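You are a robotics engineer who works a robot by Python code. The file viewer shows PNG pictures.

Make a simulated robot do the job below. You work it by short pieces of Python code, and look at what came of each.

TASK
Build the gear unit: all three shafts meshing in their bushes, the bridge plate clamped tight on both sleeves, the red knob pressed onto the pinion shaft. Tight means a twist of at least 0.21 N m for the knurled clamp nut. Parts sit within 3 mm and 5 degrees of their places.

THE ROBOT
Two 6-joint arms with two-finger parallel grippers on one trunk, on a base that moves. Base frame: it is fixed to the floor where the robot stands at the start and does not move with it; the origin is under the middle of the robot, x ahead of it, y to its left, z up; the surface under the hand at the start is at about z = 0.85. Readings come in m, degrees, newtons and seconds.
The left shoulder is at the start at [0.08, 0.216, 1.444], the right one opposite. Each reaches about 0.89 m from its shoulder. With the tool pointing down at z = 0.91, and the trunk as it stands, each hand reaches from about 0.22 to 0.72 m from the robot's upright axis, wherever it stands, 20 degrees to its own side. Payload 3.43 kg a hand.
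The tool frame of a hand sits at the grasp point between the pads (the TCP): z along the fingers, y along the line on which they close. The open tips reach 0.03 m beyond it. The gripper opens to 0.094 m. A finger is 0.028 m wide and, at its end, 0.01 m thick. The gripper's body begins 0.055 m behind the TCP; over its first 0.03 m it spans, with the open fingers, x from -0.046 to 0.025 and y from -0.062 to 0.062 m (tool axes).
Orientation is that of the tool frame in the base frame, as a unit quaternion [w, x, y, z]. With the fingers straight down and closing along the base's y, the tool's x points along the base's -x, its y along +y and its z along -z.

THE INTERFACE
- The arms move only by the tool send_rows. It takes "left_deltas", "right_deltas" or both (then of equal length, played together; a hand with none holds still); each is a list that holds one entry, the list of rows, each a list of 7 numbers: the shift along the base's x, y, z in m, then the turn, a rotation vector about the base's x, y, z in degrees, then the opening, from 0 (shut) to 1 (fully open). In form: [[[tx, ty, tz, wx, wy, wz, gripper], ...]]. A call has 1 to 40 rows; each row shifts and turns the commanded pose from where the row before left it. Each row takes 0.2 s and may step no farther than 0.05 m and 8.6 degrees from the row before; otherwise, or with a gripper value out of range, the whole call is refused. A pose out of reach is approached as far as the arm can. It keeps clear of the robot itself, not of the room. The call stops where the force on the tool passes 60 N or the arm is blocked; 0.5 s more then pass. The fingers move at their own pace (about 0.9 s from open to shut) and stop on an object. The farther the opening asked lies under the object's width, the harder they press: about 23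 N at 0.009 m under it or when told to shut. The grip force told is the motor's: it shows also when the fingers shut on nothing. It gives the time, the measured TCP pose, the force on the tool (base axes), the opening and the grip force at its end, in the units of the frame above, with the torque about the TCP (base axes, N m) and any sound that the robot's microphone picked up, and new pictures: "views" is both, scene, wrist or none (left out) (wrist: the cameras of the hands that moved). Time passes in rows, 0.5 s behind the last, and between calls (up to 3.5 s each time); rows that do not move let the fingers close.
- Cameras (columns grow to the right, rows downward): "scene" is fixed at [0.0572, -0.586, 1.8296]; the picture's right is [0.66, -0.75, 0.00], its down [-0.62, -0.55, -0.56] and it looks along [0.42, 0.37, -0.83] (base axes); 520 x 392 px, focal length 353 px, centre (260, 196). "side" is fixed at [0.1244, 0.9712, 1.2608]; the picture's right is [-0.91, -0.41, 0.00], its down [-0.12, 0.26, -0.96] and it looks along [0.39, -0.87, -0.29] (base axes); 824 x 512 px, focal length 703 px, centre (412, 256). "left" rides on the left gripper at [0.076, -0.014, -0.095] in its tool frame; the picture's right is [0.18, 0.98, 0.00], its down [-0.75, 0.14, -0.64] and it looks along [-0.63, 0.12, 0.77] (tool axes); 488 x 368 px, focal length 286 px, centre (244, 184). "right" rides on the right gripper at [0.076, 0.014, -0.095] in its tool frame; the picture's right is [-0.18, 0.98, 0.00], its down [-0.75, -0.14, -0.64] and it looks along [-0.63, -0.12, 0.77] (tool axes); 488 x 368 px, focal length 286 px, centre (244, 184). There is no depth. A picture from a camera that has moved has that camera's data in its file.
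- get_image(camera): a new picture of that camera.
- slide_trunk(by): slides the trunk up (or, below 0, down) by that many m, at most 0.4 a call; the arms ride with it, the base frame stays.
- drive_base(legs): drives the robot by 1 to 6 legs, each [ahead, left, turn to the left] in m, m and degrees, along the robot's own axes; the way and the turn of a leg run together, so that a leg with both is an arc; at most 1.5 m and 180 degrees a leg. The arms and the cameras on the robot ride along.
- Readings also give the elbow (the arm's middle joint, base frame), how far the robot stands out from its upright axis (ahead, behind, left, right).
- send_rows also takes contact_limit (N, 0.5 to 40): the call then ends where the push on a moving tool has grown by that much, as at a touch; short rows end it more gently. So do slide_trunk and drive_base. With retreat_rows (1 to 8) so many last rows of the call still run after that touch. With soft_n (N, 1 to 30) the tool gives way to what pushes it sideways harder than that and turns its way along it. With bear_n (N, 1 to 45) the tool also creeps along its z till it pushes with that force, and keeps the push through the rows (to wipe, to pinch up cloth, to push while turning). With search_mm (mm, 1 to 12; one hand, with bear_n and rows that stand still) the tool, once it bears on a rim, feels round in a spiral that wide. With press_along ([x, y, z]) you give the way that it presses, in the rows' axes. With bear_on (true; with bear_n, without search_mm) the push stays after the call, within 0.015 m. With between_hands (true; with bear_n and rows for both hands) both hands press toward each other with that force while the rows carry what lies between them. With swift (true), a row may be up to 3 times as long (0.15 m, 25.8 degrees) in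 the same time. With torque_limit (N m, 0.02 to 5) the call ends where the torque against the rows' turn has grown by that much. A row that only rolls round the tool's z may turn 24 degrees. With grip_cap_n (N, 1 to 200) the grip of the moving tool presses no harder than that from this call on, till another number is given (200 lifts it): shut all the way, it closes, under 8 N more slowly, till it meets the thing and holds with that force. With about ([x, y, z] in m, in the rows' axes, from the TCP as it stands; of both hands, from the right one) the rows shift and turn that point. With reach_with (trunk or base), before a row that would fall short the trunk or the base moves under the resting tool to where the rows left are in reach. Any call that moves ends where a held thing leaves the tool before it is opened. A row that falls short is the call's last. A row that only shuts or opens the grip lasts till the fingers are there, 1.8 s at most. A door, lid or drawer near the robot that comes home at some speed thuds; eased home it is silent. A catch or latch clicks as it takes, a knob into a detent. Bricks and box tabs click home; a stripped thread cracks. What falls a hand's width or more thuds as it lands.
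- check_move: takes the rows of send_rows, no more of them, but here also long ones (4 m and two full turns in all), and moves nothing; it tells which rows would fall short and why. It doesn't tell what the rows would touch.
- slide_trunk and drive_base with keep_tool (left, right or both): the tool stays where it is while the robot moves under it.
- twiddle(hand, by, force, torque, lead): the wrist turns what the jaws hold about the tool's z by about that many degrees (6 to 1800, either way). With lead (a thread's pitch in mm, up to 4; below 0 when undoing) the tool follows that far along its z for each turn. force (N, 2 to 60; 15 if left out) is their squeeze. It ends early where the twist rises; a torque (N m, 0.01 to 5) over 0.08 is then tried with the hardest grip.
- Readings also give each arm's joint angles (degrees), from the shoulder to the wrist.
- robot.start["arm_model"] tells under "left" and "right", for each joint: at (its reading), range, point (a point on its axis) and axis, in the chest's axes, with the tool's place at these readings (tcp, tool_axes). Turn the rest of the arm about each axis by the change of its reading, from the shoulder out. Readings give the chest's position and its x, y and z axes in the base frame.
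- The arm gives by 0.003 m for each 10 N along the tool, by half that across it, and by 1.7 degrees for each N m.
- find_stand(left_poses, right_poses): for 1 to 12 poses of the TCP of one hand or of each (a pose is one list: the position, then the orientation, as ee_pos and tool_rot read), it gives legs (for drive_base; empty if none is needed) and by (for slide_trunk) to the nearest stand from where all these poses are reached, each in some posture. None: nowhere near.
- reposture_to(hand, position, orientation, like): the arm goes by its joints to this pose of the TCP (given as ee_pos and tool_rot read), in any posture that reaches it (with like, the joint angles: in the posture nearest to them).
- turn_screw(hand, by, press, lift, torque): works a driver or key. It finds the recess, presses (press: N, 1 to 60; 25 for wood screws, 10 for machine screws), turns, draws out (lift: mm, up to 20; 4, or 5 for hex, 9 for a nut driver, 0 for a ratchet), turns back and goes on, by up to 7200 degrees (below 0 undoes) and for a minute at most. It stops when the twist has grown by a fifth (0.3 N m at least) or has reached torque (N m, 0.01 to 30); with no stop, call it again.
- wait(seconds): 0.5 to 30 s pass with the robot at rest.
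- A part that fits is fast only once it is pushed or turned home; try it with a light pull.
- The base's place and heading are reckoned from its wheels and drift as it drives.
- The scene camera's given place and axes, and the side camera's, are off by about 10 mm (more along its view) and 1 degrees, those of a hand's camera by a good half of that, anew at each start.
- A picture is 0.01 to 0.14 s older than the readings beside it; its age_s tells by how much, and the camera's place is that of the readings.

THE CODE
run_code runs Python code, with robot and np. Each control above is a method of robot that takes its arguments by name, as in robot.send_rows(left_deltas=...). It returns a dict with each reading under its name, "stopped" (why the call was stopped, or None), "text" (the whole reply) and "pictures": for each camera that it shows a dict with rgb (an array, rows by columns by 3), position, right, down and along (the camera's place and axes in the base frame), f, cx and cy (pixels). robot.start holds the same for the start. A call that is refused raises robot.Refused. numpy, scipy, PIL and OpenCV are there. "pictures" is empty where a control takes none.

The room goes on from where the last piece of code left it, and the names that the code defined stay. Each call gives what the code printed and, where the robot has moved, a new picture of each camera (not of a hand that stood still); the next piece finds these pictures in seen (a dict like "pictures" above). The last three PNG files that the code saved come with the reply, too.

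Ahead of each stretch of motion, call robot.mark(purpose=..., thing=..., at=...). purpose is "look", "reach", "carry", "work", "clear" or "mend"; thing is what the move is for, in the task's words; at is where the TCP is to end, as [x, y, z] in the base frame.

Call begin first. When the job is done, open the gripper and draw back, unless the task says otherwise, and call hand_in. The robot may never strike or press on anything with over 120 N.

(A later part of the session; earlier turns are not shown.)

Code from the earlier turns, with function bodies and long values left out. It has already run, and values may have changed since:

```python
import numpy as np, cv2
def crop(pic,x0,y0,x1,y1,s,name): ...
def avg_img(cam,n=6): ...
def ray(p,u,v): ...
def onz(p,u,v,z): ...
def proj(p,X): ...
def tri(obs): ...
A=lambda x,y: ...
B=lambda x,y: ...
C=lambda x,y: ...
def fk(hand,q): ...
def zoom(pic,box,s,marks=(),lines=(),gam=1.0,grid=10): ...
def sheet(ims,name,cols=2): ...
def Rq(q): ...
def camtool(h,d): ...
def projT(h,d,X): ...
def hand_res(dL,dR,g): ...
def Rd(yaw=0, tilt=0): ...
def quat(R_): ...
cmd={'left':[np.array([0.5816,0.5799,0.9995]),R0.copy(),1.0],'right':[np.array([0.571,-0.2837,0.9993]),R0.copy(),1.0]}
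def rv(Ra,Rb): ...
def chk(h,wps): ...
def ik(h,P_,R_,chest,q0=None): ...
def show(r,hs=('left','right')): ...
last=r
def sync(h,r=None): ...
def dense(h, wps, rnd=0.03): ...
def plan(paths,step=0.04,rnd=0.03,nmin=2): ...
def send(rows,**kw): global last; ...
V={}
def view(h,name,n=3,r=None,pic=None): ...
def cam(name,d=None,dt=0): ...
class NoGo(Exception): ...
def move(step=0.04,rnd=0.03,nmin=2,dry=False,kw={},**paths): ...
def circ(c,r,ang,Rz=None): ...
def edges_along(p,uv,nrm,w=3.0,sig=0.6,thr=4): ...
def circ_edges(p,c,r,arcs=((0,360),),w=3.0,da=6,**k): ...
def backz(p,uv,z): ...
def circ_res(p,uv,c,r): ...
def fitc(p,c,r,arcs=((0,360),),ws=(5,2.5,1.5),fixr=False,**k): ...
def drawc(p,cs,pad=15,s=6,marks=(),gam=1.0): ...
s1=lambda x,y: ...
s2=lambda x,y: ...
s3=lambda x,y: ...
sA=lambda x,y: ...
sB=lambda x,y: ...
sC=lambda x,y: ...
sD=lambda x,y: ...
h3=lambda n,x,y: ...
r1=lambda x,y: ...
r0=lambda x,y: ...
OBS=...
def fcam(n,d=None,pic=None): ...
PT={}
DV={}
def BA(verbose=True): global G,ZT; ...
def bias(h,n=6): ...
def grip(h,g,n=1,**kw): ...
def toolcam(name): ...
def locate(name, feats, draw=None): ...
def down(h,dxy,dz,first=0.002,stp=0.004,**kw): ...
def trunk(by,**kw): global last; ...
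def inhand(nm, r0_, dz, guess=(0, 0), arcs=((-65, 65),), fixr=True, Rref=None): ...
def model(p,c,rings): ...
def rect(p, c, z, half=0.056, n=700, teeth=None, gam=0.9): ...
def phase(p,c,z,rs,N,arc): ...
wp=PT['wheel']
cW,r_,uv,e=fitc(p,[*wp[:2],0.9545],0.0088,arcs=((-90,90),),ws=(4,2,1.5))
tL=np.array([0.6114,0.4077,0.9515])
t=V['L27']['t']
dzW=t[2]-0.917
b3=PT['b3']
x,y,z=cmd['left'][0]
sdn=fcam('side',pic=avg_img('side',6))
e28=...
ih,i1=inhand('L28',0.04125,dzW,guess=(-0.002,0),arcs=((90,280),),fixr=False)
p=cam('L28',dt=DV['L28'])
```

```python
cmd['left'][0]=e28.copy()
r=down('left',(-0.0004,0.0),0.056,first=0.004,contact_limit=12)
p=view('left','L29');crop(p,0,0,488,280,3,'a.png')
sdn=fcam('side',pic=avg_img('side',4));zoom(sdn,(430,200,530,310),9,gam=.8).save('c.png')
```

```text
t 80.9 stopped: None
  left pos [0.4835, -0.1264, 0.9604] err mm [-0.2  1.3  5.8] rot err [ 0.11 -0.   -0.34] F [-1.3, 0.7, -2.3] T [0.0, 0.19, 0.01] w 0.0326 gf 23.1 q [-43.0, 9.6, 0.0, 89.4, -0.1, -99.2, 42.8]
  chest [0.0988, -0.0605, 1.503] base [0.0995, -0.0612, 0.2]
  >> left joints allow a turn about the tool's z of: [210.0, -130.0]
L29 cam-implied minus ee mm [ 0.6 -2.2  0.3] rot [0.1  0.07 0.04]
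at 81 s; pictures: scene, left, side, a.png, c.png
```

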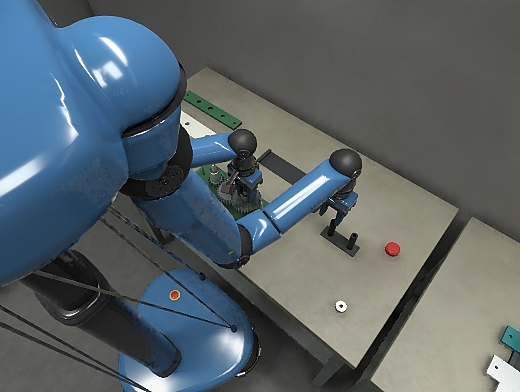

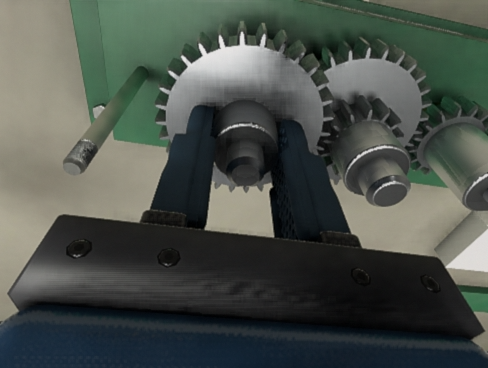

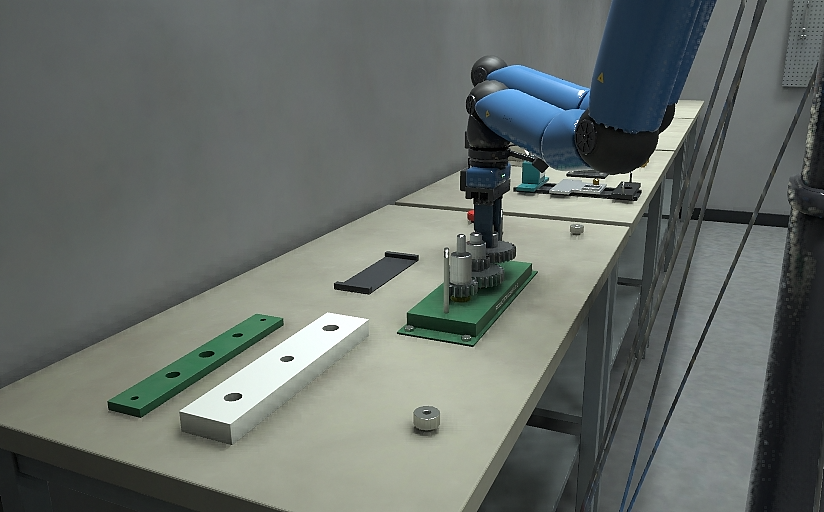

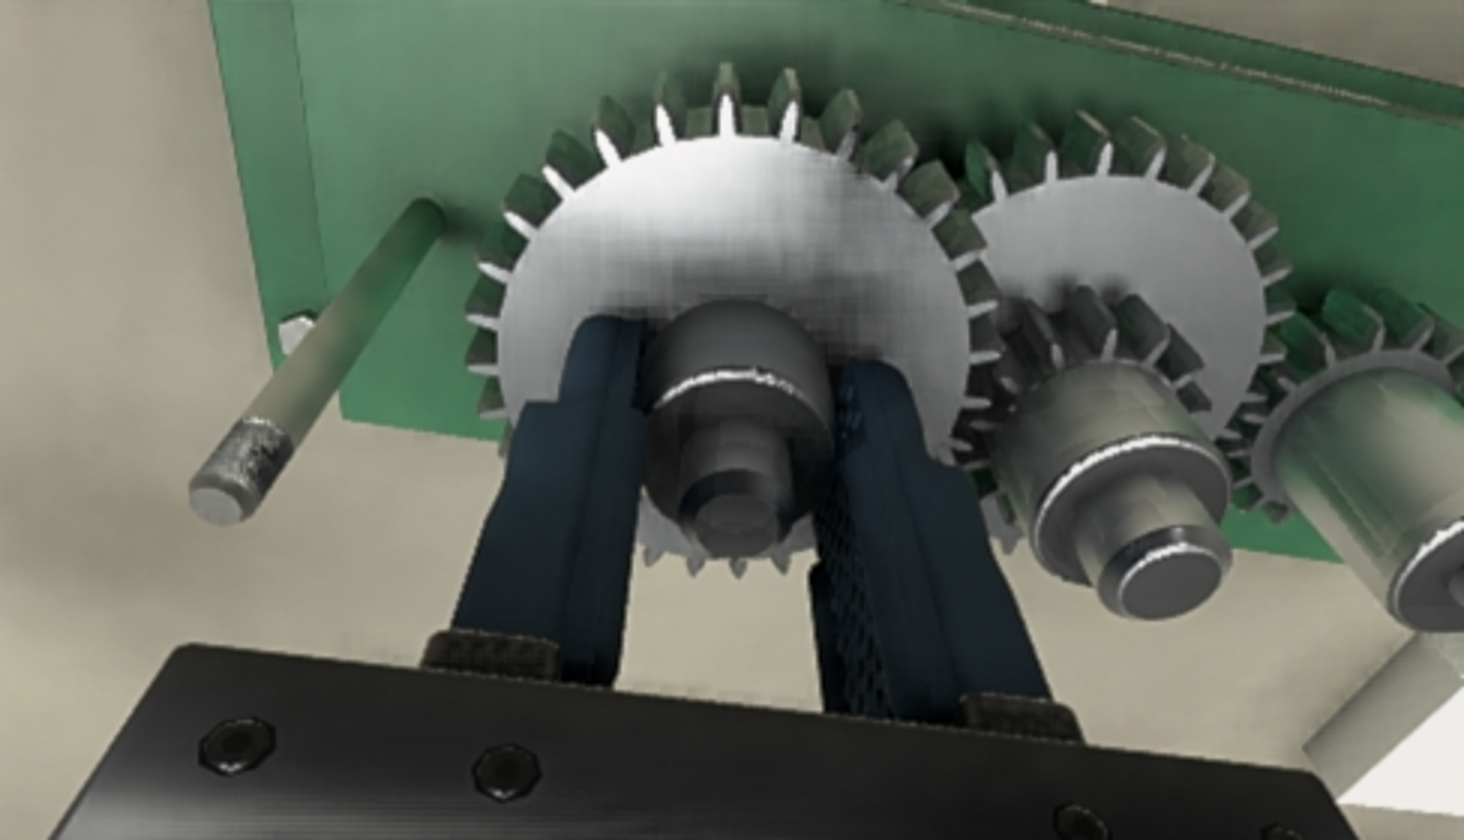

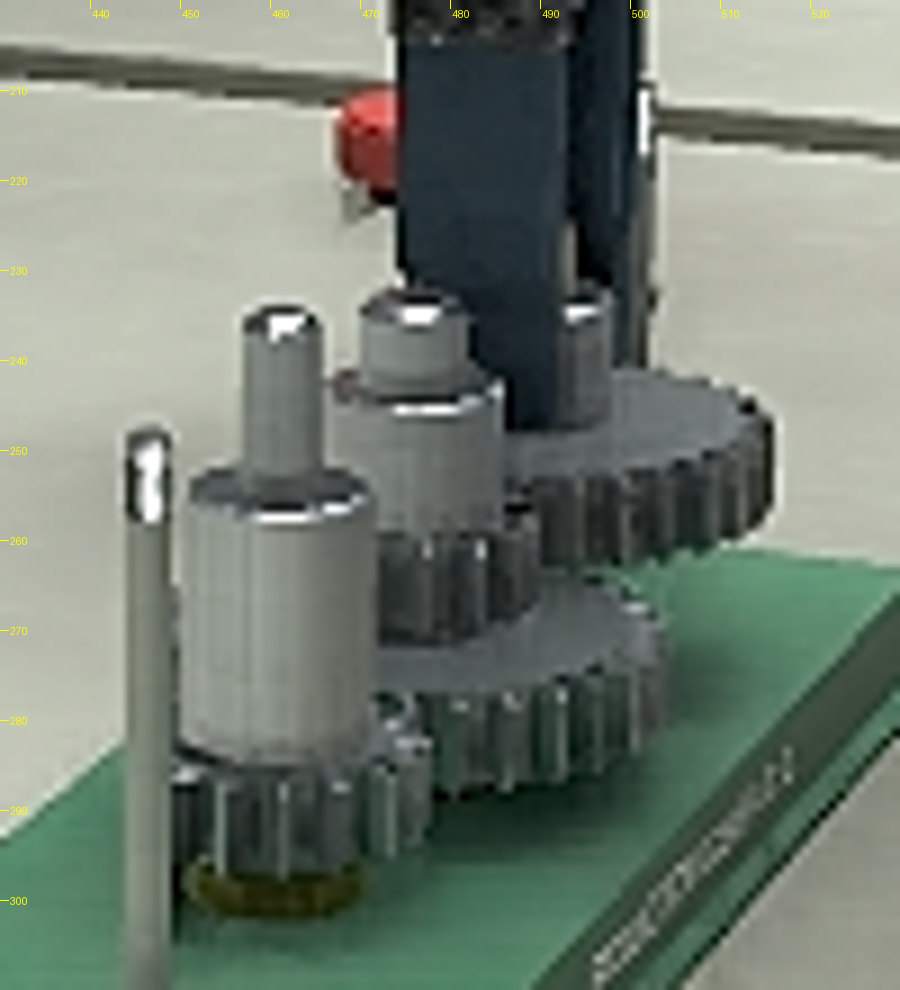

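```python
p=cam('R10');ims=[]
for k,px in(('sl1',(705,409)),('sl2',(388,457))):
    c0=onz(p,px[0]/3,px[1]/3,0.9292);c,r_,uv,e=fitc(p,c0,0.009,arcs=((-100,100),),ws=(2,1.5));ci,ri,uvi,ei=fitc(p,c0,0.0046,ws=(2,1.5),thr=1.5);print(k,c,r_,e,ci,ri,ei)
    OBS[k].append(('R10',*proj(p,c),0.3))
OBS['stNL'].append(h3('R10',789,176));OBS['stFL'].append(h3('R10',809,319));OBS['stNR'].append(h3('R10',361,260));OBS['trayA'].append(h3('R10',1280,422));OBS['trayB'].append(h3('R10',1240,590));OBS['T_trayC'].append(h3('R10',1265,406))
OBS['knob'].append(('R10',254/3,582/3,0.8))
OBS['stud2top']+=[h3('L28',351,322),h3('L29',217,504)];OBS['baseFR']+=[h3('L28',400,326),h3('L29',342,418)];OBS['T_trayC'].append(h3('L28',410,569))
OBS['stud1top']+=[h3('L21',1368,494),h3('L24',1100,530),h3('L25',1194,683)];OBS['baseFL']+=[h3('L21',1148,455),h3('L25',1005,540)];OBS['baseFR'].append(h3('L21',157,294));OBS['rackNR']+=[h3('L21',1206,564),h3('L24',1055,587),h3('L25',1095,662),h3('L28',1380,579)];OBS['rackFR']+=[h3('L21',1119,685),h3('L28',1272,697)]
BA(False)
for n in('b1','b2','b3','stud1top','stud2top','sl1','sl2','knob','nut1','nut2'):print(n,PT[n])
for z in(1.025,1.03,1.035,1.04): print(z,chk('right',[((0.4815,-0.197,z),Rd(90))]))
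print(chk('right',[((0.4815,0.0715,1.04),Rd(0))]))
```

```text
sl1 [ 0.5813 -0.3859  0.9292] 0.009995828106827524 0.10894174173780208 [ 0.5818 -0.386   0.9292] 0.005426449255923769 0.22431122625483654
sl2 [ 0.5817 -0.4567  0.9292] 0.009838450421974853 0.16518450584733727 [ 0.5811 -0.4562  0.9292] 0.004541082440208447 0.18937582922669413
cost 78.87753757123895 264 [('bushS2', 'R0', array([0.3, 1.1])), ('rackNL', 'side', array([-0.9,  0.3])), ('T_rackNL', 'L3', array([-0.,  1.])), ('finger', 'L2', array([1.3, 0.1])), ('finger', 'L0', array([ 0.9, -0.2]))]
zt 0.850201121108837 0.0005701907361812595 odo [ 0.0015 -0.0013  0.0002]
left [ 1.1 -2.1 -4.3] [-0.74 -0.54 -0.15]
right [0.7 0.4 4.2] [ 0.35 -0.2  -0.21]
side [-0.7 11.4  3.9] [ 0.55 -0.54 -0.03]
scene [-0.7  4.6  3.5] [ 1.12  0.57 -0.31]
{'L0': [-0.1, -0.1, 0.1], 'L1': [-0.4, -0.6, -0.0], 'L12': [0.1, -0.5, -0.1], 'L15': [0.4, -0.1, -0.2], 'L2': [0.7, -0.0, 0.3], 'L21': [-0.6, 0.3, 0.4], 'L24': [-0.5, 1.1, 0.0], 'L25': [0.1, 0.2, 0.1], 'L28': [1.2, 0.4, 0.0], 'L29': [0.2, -1.0, 0.3], 'L3': [-0.4, 0.7, 0.0], 'L5': [0.1, -0.1, -0.6], 'L6': [0.0, 0.9, -0.4], 'L7': [-0.1, -0.1, 0.4], 'L8': [-0.7, 0.3, -0.1], 'L9': [0.5, -0.4, 0.1], 'R0': [0.3, -0.1, 0.4], 'R1': [0.7, 0.1, 0.1], 'R10': [0.2, -0.4, -0.2], 'R2': [-0.3, -0.0, -0.0], 'R3': [-1.0, 0.0, -0.1], 'R7': [-0.3, -0.7, -0.5]}
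b1 [0.4816 0.008  0.8745]
b2 [ 0.4815 -0.0611  0.8741]
b3 [ 0.4814 -0.1273  0.8743]
stud1top [0.4814 0.0713 0.975 ]
stud2top [ 0.4821 -0.1943  0.9745]
sl1 [ 0.5814 -0.3864  0.929 ]
sl2 [ 0.5823 -0.4575  0.9282]
knob [ 0.6537 -0.558   0.8717]
nut1 [0.3978 0.3441 0.8696]
nut2 [ 0.4116 -0.5383  0.8667]
1.025 right hand would fall short: row 1 (row 1: the arm would meet the other arm; short by 0.02 m and 10.0 degrees; no clear posture reaches the last pose from here; it does with the base 0.1 m ahead and 0.0 to the left; it does with the tool turned by [15.0, 0.0, 0.0] degrees about the base axes; with reach_with the robot looks for a place from which the rows are in reach)
1.03 right hand would fall short: row 1 (row 1: the arm would meet the other arm; short by 0.021 m and 10.0 degrees; no clear posture reaches the last pose from here; it does with the base 0.1 m ahead and 0.0 to the left; it does with the tool turned by [15.0, 0.0, 0.0] degrees about the base axes; with reach_with the robot looks for a place from which the rows are in reach)
1.035 right hand would fall short: row 1 (row 1: the arm would meet the other arm; short by 0.021 m and 10.0 degrees; no clear posture reaches the last pose from here; it does with the base 0.1 m ahead and 0.0 to the left; it does with the tool turned by [15.0, 0.0, 0.0] degrees about the base axes; with reach_with the robot looks for a place from which the rows are in reach)
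1.04 right hand would fall short: row 1 (row 1: the arm would meet the other arm; short by 0.021 m and 10.0 degrees; no clear posture reaches the last pose from here; it does with the base 0.1 m ahead and 0.0 to the left; it does with the tool turned by [15.0, 0.0, 0.0] degrees about the base axes; with reach_with the robot looks for a place from which the rows are in reach)
right hand would fall short: row 1 (row 1: the arm would meet the other arm; short by 0.287 m and 0.0 degrees; no clear posture reaches the last pose from here; it does with the base -0.2 m ahead and 0.0 to the left and the trunk moved by -0.15; with reach_with the robot looks for a place from which the rows are in reach)
at 81 s; pictures: scene, side
```

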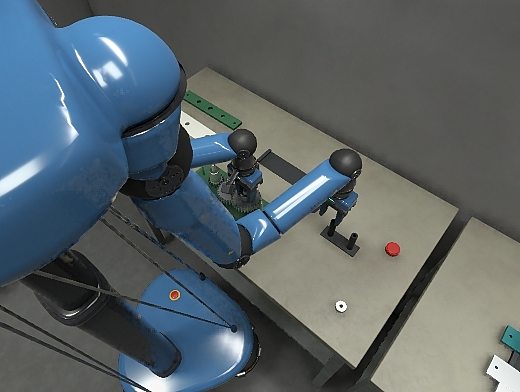

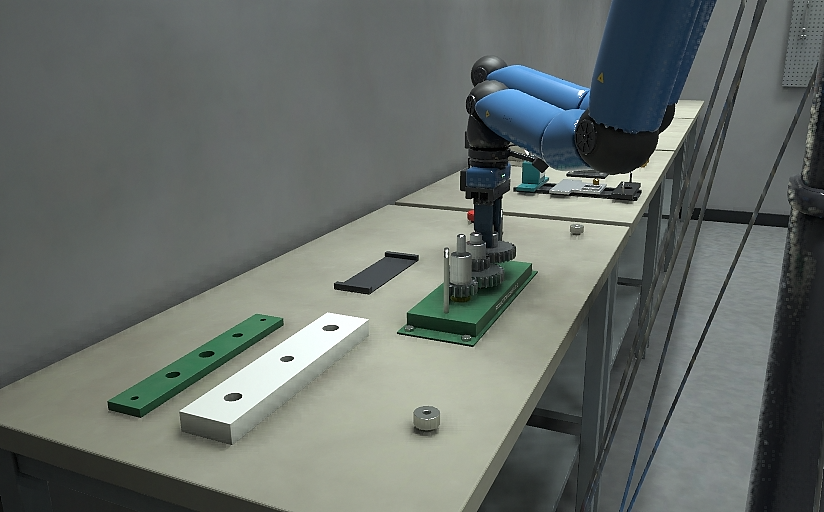

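```python
cmd['left'][0]=V['L29']['t']+DV['L29']
robot.mark(purpose='clear',thing='output wheel shaft',at=[0.50,-0.127,1.01])
grip('left',0.5)
cmd['left'][0]=np.array([cmd['left'][0][0],cmd['left'][0][1],last['left_ee_pos'][2]]);x,y,z=cmd['left'][0]
cmd['right'][0]=V['R10']['t']+DV['R10']
s1p=PT['sl1'];tR=np.array([s1p[0],s1p[1],0.913])
robot.mark(purpose='reach',thing='first sleeve',at=list(map(float,tR)))
move(left=[((x+0.003,y,1.005),),((0.58,-0.08,1.02),Rd(10),0.55),((0.738,0.304,0.99),Rd(91),0.78)],right=[(tR+[0,0,0.06],),(tR,None,0.40)],rnd=0.04)
p=view('left','L30');crop(p,0,0,488,280,3,'a.png')
p=view('right','R11');t=V['R11']['t']
ih,i1=inhand('R11',0.010,t[2]-0.929,arcs=((-80,80),),fixr=False);i1.save('b.png')
for z in(1.025,1.03,1.035,1.04): print(z,chk('right',[((0.4815,-0.197,z),Rd(90))]))
print(chk('right',[((0.4815,0.0715,1.045),Rd(0))]))
```

```text
t 82.6 stopped: None
  left pos [0.4855, -0.1278, 0.9615] err mm [1.5 0.7 0.7] rot err [ 0.11 -0.   -0.34] F [0.4, 0.4, 0.0] T [0.01, 0.04, 0.01] w 0.0465 gf 0.0 q [-43.0, 9.6, 0.0, 89.6, 0.0, -99.4, 42.8]
  chest [0.1012, -0.0609, 1.5018] base [0.0996, -0.0613, 0.2]
  >> left joints allow a turn about the tool's z of: [210.0, -130.0]
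t 87.4 stopped: None
  left pos [0.7388, 0.3022, 0.9856] err mm [ 0.8 -1.8 -4.4] rot err [-0.24  0.08  0.13] F [-0.3, -0.3, 0.1] T [-0.03, -0.01, -0.02] w 0.0727 gf 0.1 q [14.9, 40.4, 0.0, 45.4, 0.2, -85.9, 76.2]
  right pos [0.582, -0.3852, 0.9131] err mm [0.6 1.2 0.1] rot err [-0.34  0.   -0.11] F [0.2, 0.0, -0.6] T [0.01, 0.02, 0.01] w 0.0381 gf 0.0 q [15.2, 9.9, 0.0, 80.6, -0.2, -90.4, -15.1]
  chest [0.1012, -0.0604, 1.5017] base [0.0996, -0.0613, 0.2]
  >> left joints allow a turn about the tool's z of: [240.0, -90.0] | right joints allow a turn about the tool's z of: [180.0, -150.0]
L30 cam-implied minus ee mm [-0.7  1.7  0.5] rot [ 0.09 -0.06 -0.18]
R11 cam-implied minus ee mm [ 0.7 -0.6  0.6] rot [0.13 0.   0.12]
R11 in hand mm [-0.   -0.31 15.58] r 10.0 e 0.11 27
1.025 every row is in reach
1.03 every row is in reach
1.035 every row is in reach
1.04 every row is in reach
every row is in reach
at 87 s; pictures: scene, right, left, side, a.png, b.png
```

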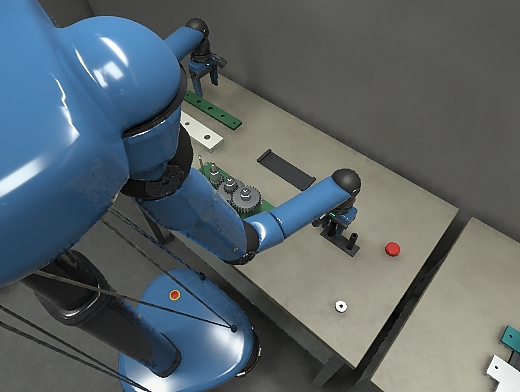

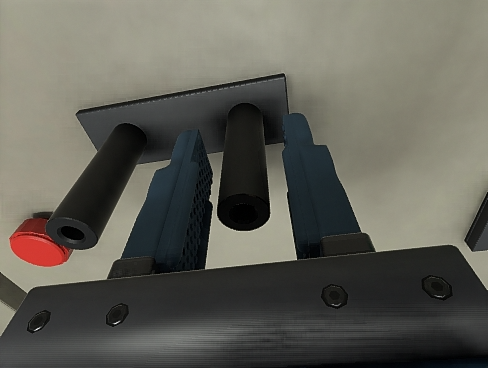

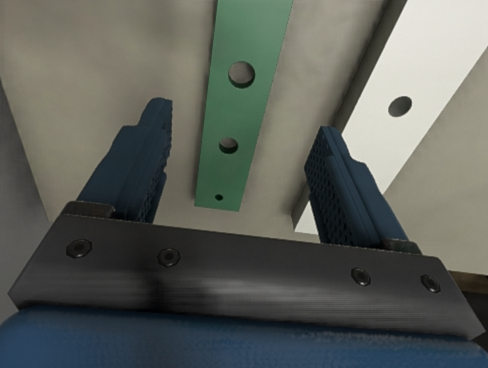

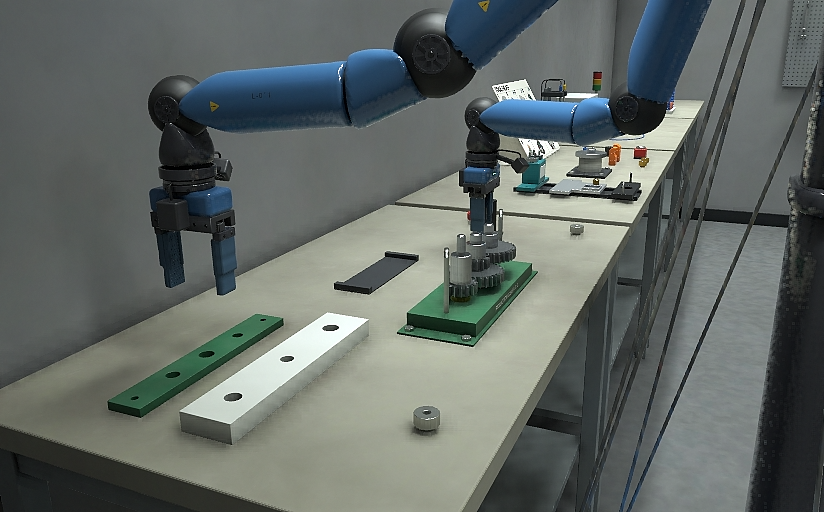

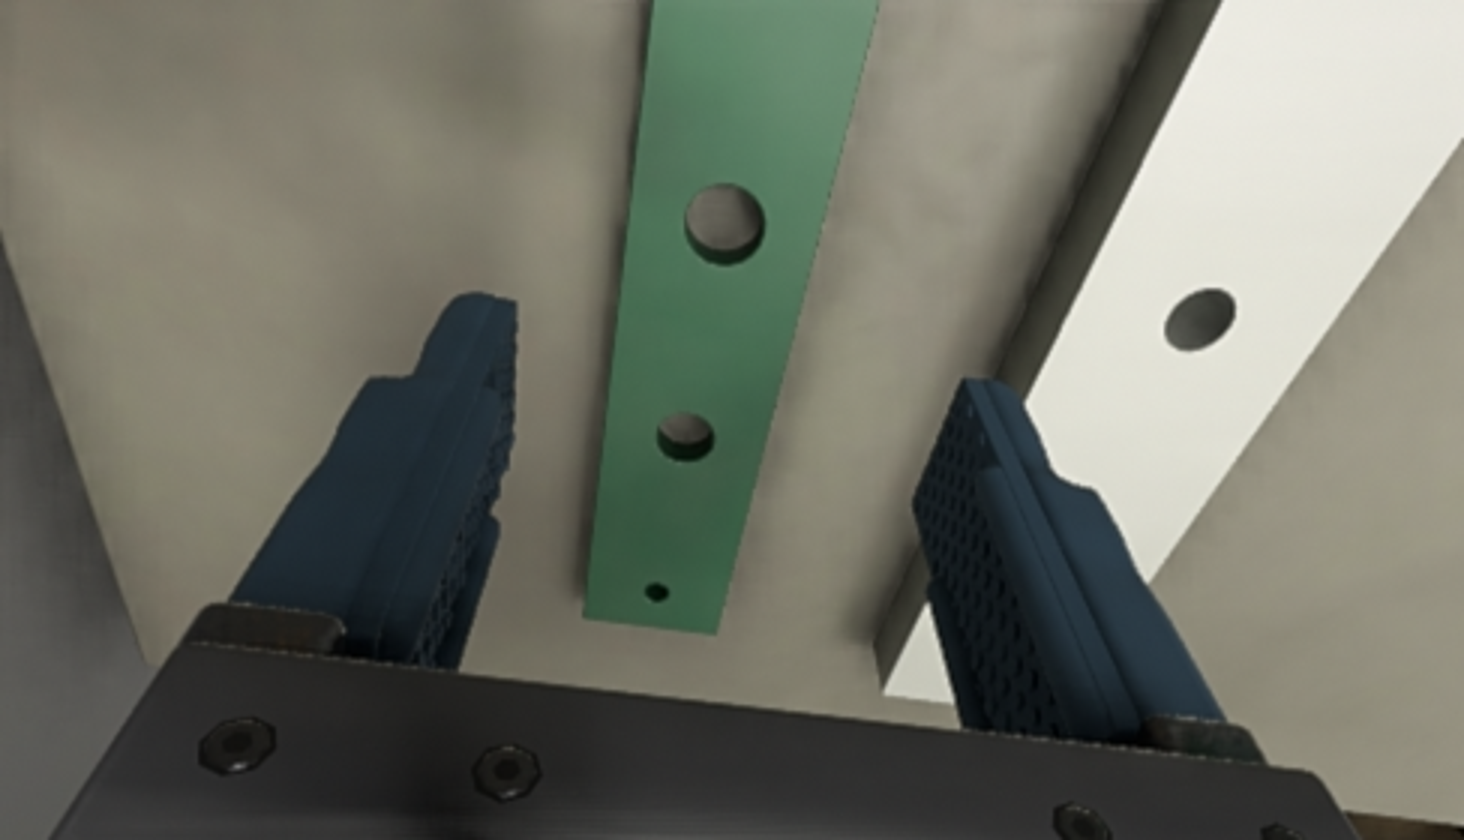

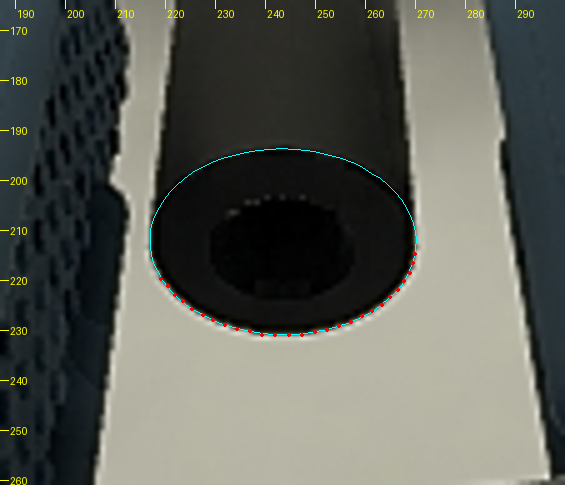

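```python
st1=PT['stud1top'];dzS=V['R11']['t'][2]-0.929
robot.mark(purpose='carry',thing='first sleeve',at=[float(st1[0]),float(st1[1]),0.935])
grip('right',0.0)
x,y,z=cmd['right'][0]
move(right=[((x,y,z+0.11),),((0.57,-0.1,1.04),),((0.55,0.055,1.048),),((st1[0]+0.013,st1[1],1.047),)],rnd=0.03)
p=view('right','R12');crop(p,0,0,488,280,3,'a.png')
ih,i1=inhand('R12',0.010,dzS,arcs=((-50,50),));ihb,i2=inhand('R12',0.010,dzS+0.076,arcs=((115,260),));ihb0,i3=inhand('R11',0.010,dzS+0.076,arcs=((115,260),))
sheet([i1,i2,i3],'b.png',3)
```

```text
t 88.2 stopped: None
  right pos [0.5823, -0.3852, 0.9128] err mm [ 0.9  1.2 -0.2] rot err [-0.34  0.   -0.11] F [-0.5, -0.4, -0.8] T [0.04, 0.01, -0.01] w 0.0194 gf 22.6 q [15.2, 9.9, 0.0, 80.5, -0.2, -90.3, -15.1]
  chest [0.1008, -0.0604, 1.5043] base [0.0996, -0.0613, 0.2]
  >> right joints allow a turn about the tool's z of: [180.0, -150.0]
t 92.3 stopped: None
  right pos [0.4944, 0.07, 1.047] err mm [ 0.  -1.3  0. ] rot err [-0.34  0.   -0.11] F [0.0, -0.8, -1.1] T [0.0, 0.01, -0.03] w 0.0194 gf 23.4 q [-48.0, 19.7, 0.0, 91.1, -0.2, -110.9, 48.0]
  chest [0.1009, -0.0602, 1.5043] base [0.0995, -0.0613, 0.2]
  >> right joints allow a turn about the tool's z of: [120.0, -220.0]
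R12 cam-implied minus ee mm [-1.4  0.6 -0.2] rot [0.1  0.01 0.11]
R12 in hand mm [ 0.22 -0.26 15.58] r 10.0 e 0.1 13
R12 in hand mm [  0.42  -0.59 -60.42] r 10.0 e 0.15 25
R11 in hand mm [  0.45  -0.33 -60.42] r 10.0 e 0.13 25
at 92 s; pictures: scene, right, side, a.png, b.png
```

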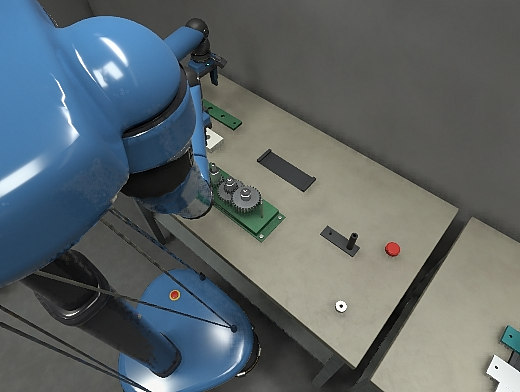

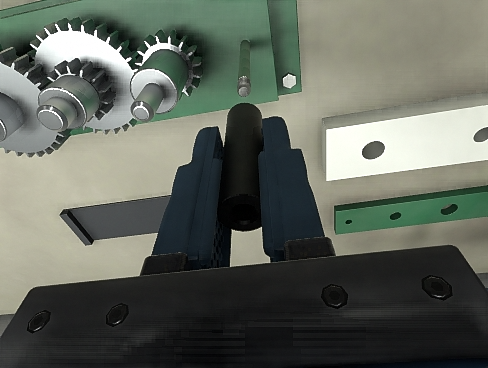

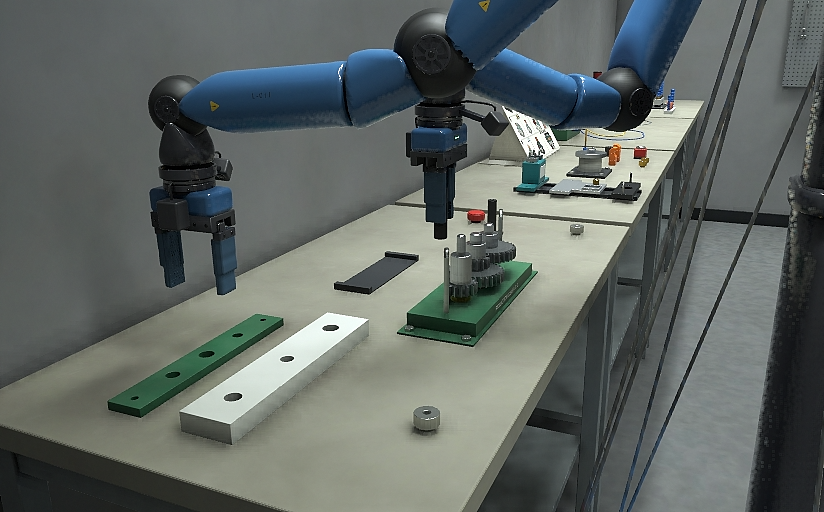

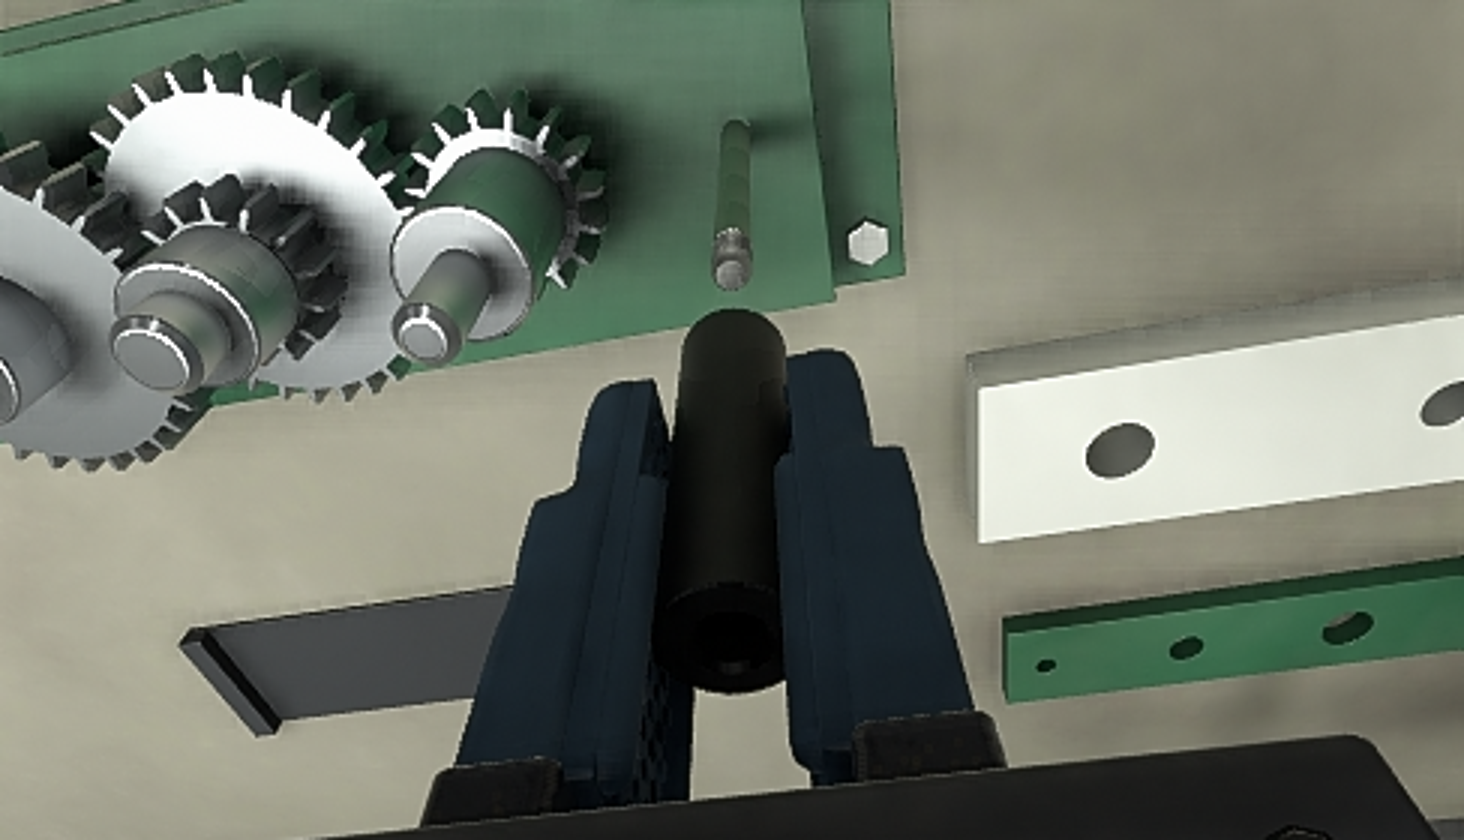

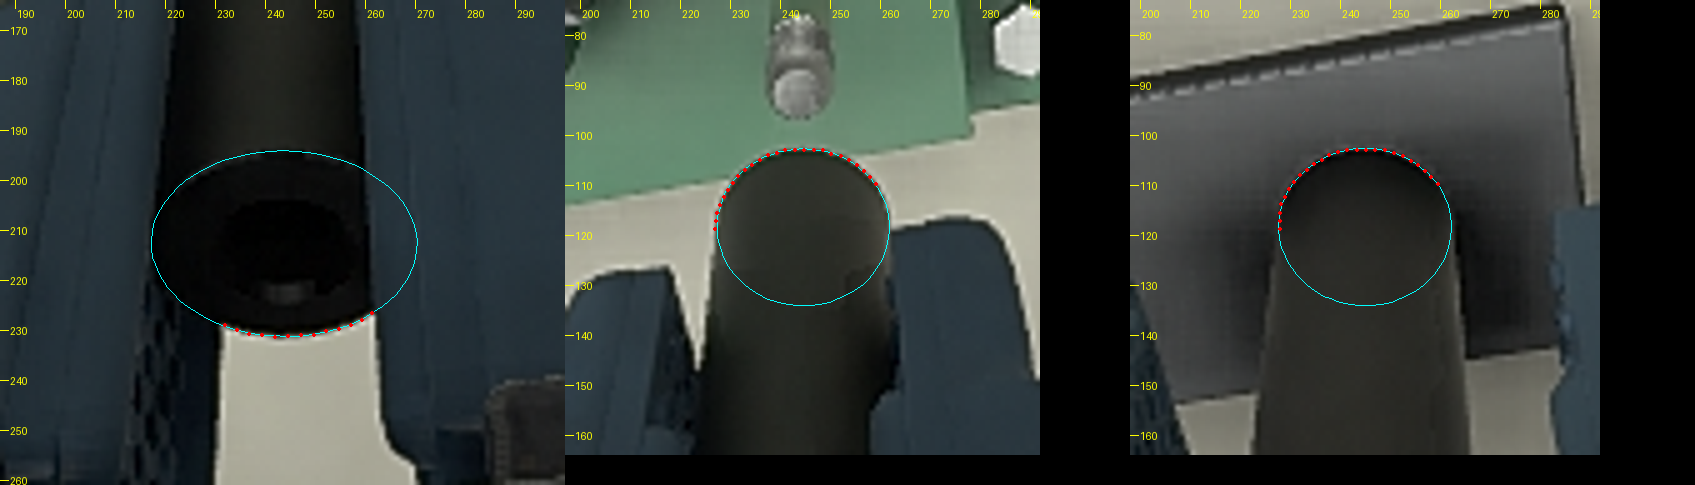

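```python
p=cam('R12');c,r_,uv,e=fitc(p,onz(p,243.5,91.3,0.975),0.003,ws=(1.5,1.2));print(c,r_,e,(c-V['R12']['t'])*1e3)
OBS['stud1top'].append(('R12',*proj(p,c),0.25));OBS['baseFL'].append(h3('R12',836,301));OBS['rackNR'].append(h3('R12',978,388));OBS['rackFR'].append(h3('R12',979,543));OBS['h5'].append(h3('R12',1046,666));OBS['h4'].append(h3('R12',1186,648));OBS['h3'].append(h3('R12',1348,628));OBS['plFR'].append(h3('R12',1007,703));OBS['bfFL'].append(h3('R12',905,273))
pl=cam('L30')
for k,r0_ in(('h3',.0105),('h2',.0095),('h1',.0045)):
    c_,r_,uv,e=fitc(pl,onz(pl,*{'h3':(725/3,223/3),'h2':(685/3,436/3),'h1':(657/3,592/3)}[k],0.861),r0_,ws=(3,2,1.5));print(k,c_,r_,e);OBS[k].append(('L30',*proj(pl,c_),0.2))
OBS['plNL'].append(h3('L30',718,634));OBS['plFL'].append(h3('L30',583,617));OBS['rackFL'].append(h3('L30',884,694))
BA(False)
for n in('b1','b2','b3','stud1top','stud2top','h1','h2','h3','h4','h5'):print(n,PT[n])
p=cam('R12',dt=DV['R12']);e12=V['R12']['t']+DV['R12'];st1=PT['stud1top']
c,r_,uv,e=fitc(p,st1,0.003,ws=(1.5,1.2));ihb,i2=inhand('R12',0.010,dzS+0.076,arcs=((115,260),))
d=c-(e12+ihb);print('stud minus sleeve bottom',d*1e3)
cmd['right'][0]=e12.copy()
move(right=[(e12+[d[0],d[1],d[2]+0.005],)],step=0.01)
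p=view('right','R13')
sdn=fcam('side',pic=avg_img('side',6));sheet([zoom(sdn,(425,215,470,270),14,gam=.7,lines=[proj(sdn,[st1-[0,0,.02],st1+[0,0,.04]])]),zoom(p,(205,50,285,140),9,gam=.7)],'a.png')
e13=locate('R13',[(np.array([*PT['b2'][:2],0.9055]),0.04125,tuple((a+4,a+9) for a in range(108,228,12))),(np.array([*PT['b2'][:2],0.963]),0.0097,((-90,20),)),(np.array([*PT['b1'][:2],0.9775]),0.007,((-90,20),))])
print('sleeve minus stud',(e13+ihb-st1)*1e3)
```

```text
[0.4828 0.0712 0.975 ] 0.0029928971077590816 0.20258350130840855 [-10.9142   0.9528 -71.9231]
h3 [0.7387 0.3049 0.861 ] 0.010529384375444385 0.16772764618576103
h2 [0.7377 0.3708 0.861 ] 0.008959747099895814 0.15515092278104706
h1 [0.7365 0.4372 0.861 ] 0.004121112078791667 0.1223509729445739
cost 89.52174777359602 294 [('bushS2', 'R0', array([0.3, 1.1])), ('rackNL', 'side', array([-1. ,  0.4])), ('T_rackNL', 'L3', array([0. , 1.1])), ('h3', 'side', array([1.1, 0.3])), ('plFL', 'L15', array([-1. ,  0.1])), ('finger', 'L2', array([1.4, 0.1])), ('finger', 'L0', array([ 1. , -0.2]))]
zt 0.8499989558851978 0.0005457005527627774 odo [ 0.0017 -0.0012  0.0002]
left [ 0.9 -2.1 -4.2] [-0.74 -0.52 -0.15]
right [0.6 0.4 4.3] [ 0.34 -0.18 -0.18]
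side [-0.3 11.7  4.5] [ 0.56 -0.49 -0.03]
scene [-0.1  5.   3.8] [ 1.11  0.61 -0.34]
{'L0': [0.1, -0.0, 0.1], 'L1': [-0.2, -0.4, 0.0], 'L12': [0.2, -0.5, -0.1], 'L15': [0.6, -0.2, -0.1], 'L2': [0.9, -0.0, 0.3], 'L21': [-0.4, 0.3, 0.4], 'L24': [-0.3, 1.0, 0.1], 'L25': [0.3, 0.1, 0.1], 'L28': [1.4, 0.4, -0.0], 'L29': [0.3, -1.0, 0.3], 'L3': [-0.3, 0.7, 0.1], 'L30': [-0.9, 0.1, -0.2], 'L5': [0.2, -0.1, -0.5], 'L6': [0.1, 0.9, -0.3], 'L7': [-0.0, -0.1, 0.4], 'L8': [-0.6, 0.3, -0.0], 'L9': [0.4, -0.5, 0.1], 'R0': [0.2, -0.2, 0.3], 'R1': [0.7, 0.1, 0.1], 'R10': [0.1, -0.4, -0.2], 'R12': [-1.0, 0.1, 0.0], 'R2': [-0.2, -0.1, -0.0], 'R3': [-1.0, 0.0, -0.1], 'R7': [-0.2, -0.6, -0.5]}
b1 [0.4818 0.008  0.8743]
b2 [ 0.4817 -0.0611  0.874 ]
b3 [ 0.4816 -0.1273  0.8742]
stud1top [0.4818 0.0713 0.9747]
stud2top [ 0.4822 -0.1942  0.9744]
h1 [0.7357 0.4364 0.8617]
h2 [0.7367 0.3706 0.8613]
h3 [0.7379 0.3046 0.8622]
h4 [0.7388 0.2355 0.8613]
h5 [0.7401 0.1728 0.8614]
R12 in hand mm [  0.44  -0.59 -60.42] r 10.0 e 0.15 25
stud minus sleeve bottom [-11.1573   1.7138 -11.7702]
t 93.4 stopped: None
  right pos [0.483, 0.0738, 1.0383] err mm [ 1.4  1.7 -1.9] rot err [-0.46  0.   -0.11] F [0.1, 0.3, -0.1] T [0.0, -0.02, 0.02] w 0.0194 gf 22.7 q [-49.2, 18.8, 0.0, 90.7, -0.2, -109.7, 49.2]
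  chest [0.1006, -0.0604, 1.5043] base [0.0996, -0.0613, 0.2]
  >> right joints allow a turn about the tool's z of: [120.0, -220.0]
R13 cam-implied minus ee mm [0.1 1.1 0.7] rot [0.17 0.06 0.08]
located R13 shift [-0.34 -0.91 -0.51] rms 0.43 [10, 18, 14] tool at [0.4827 0.0734 1.0381] minus cmd [ 1.16  1.36 -2.03]
sleeve minus stud [1.3561 1.5206 2.969 ]
at 93 s; pictures: scene, right, side, a.png
```

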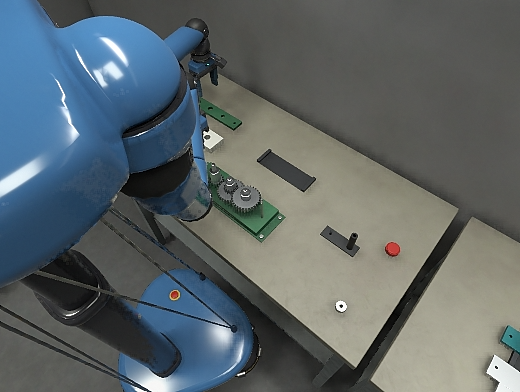

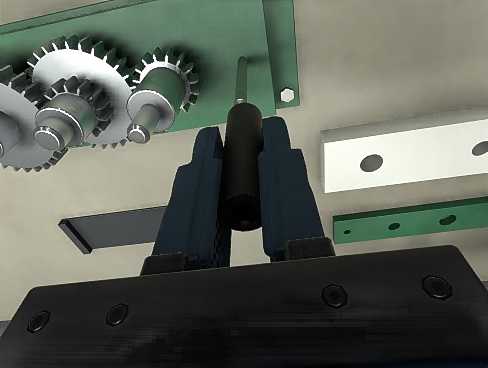

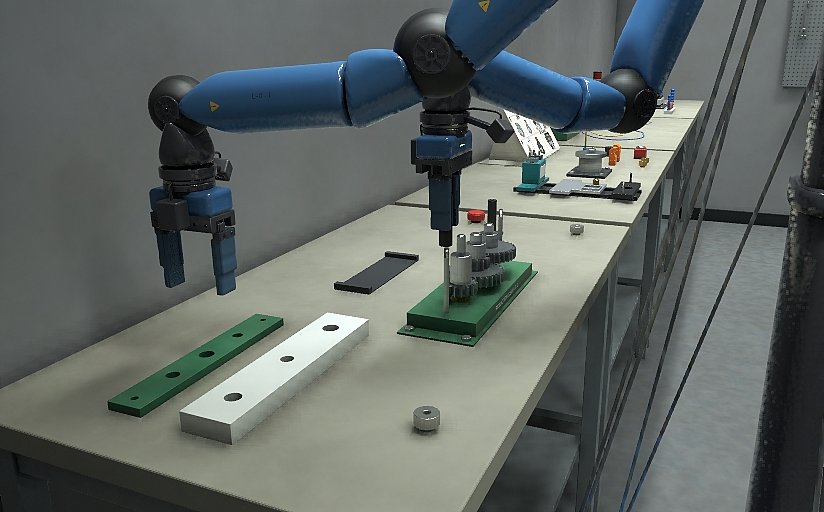

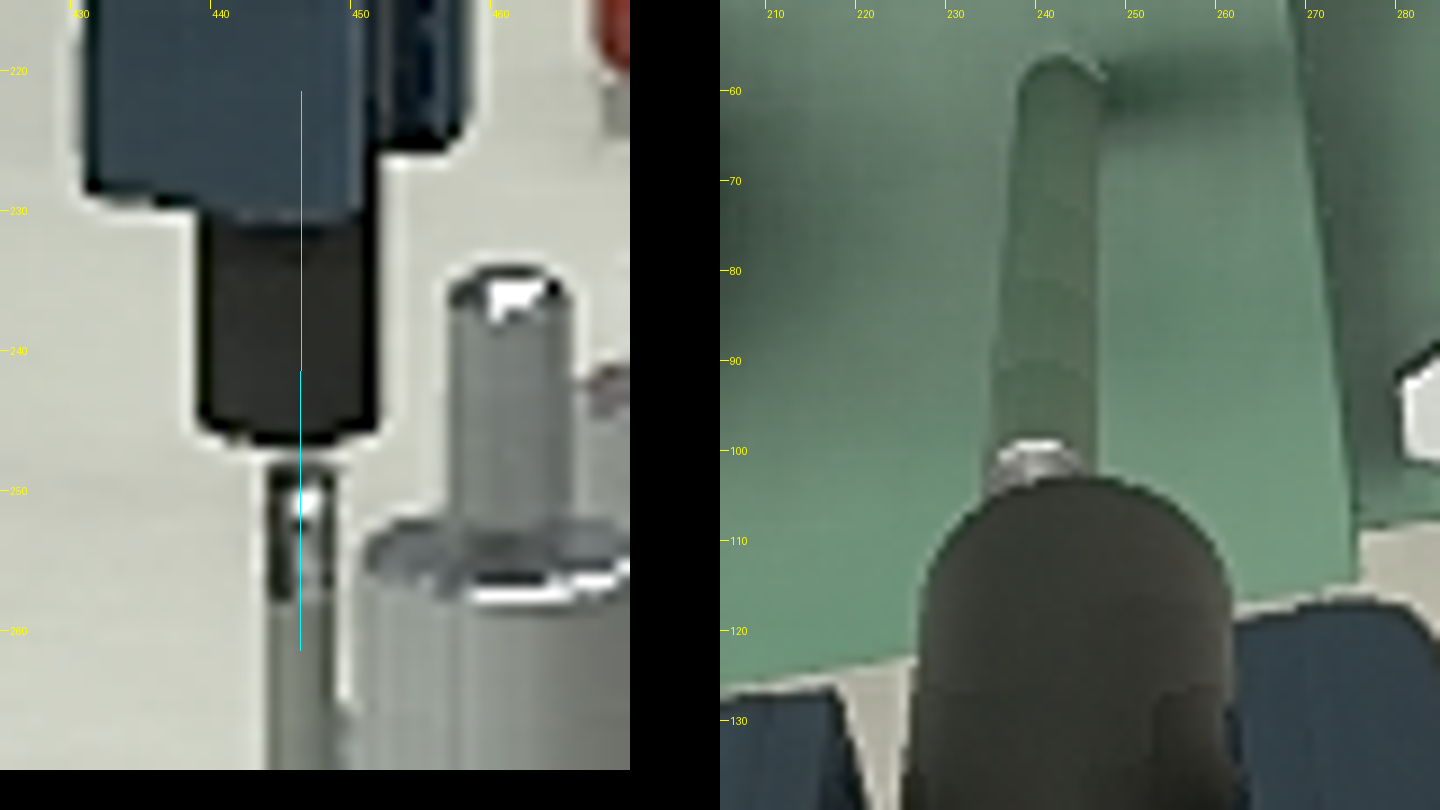

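```python
cmd['right'][0]=e13.copy()
r=down('right',(-0.0009,-0.0019),0.107,first=0.0005,stp=0.005,contact_limit=7)
p=view('right','R14');crop(p,0,0,488,280,3,'a.png')
sdn=fcam('side',pic=avg_img('side',4));zoom(sdn,(410,220,520,330),8,gam=.8).save('c.png')
```

```text
t 98.4 stopped: None
  right pos [0.4825, 0.0714, 0.933] err mm [ 0.7 -0.1  1.9] rot err [-0.34  0.   -0.11] F [-0.4, -1.9, -0.8] T [0.02, 0.0, -0.03] w 0.0194 gf 22.5 q [-49.1, 17.3, 0.0, 74.1, -0.1, -91.5, 49.2]
  chest [0.1013, -0.0593, 1.5035] base [0.0995, -0.0612, 0.2]
  >> right joints allow a turn about the tool's z of: [120.0, -220.0]
R14 cam-implied minus ee mm [-0.4 -0.1  0.8] rot [0.18 0.11 0.1 ]
at 98 s; pictures: scene, right, side, a.png, c.png
```

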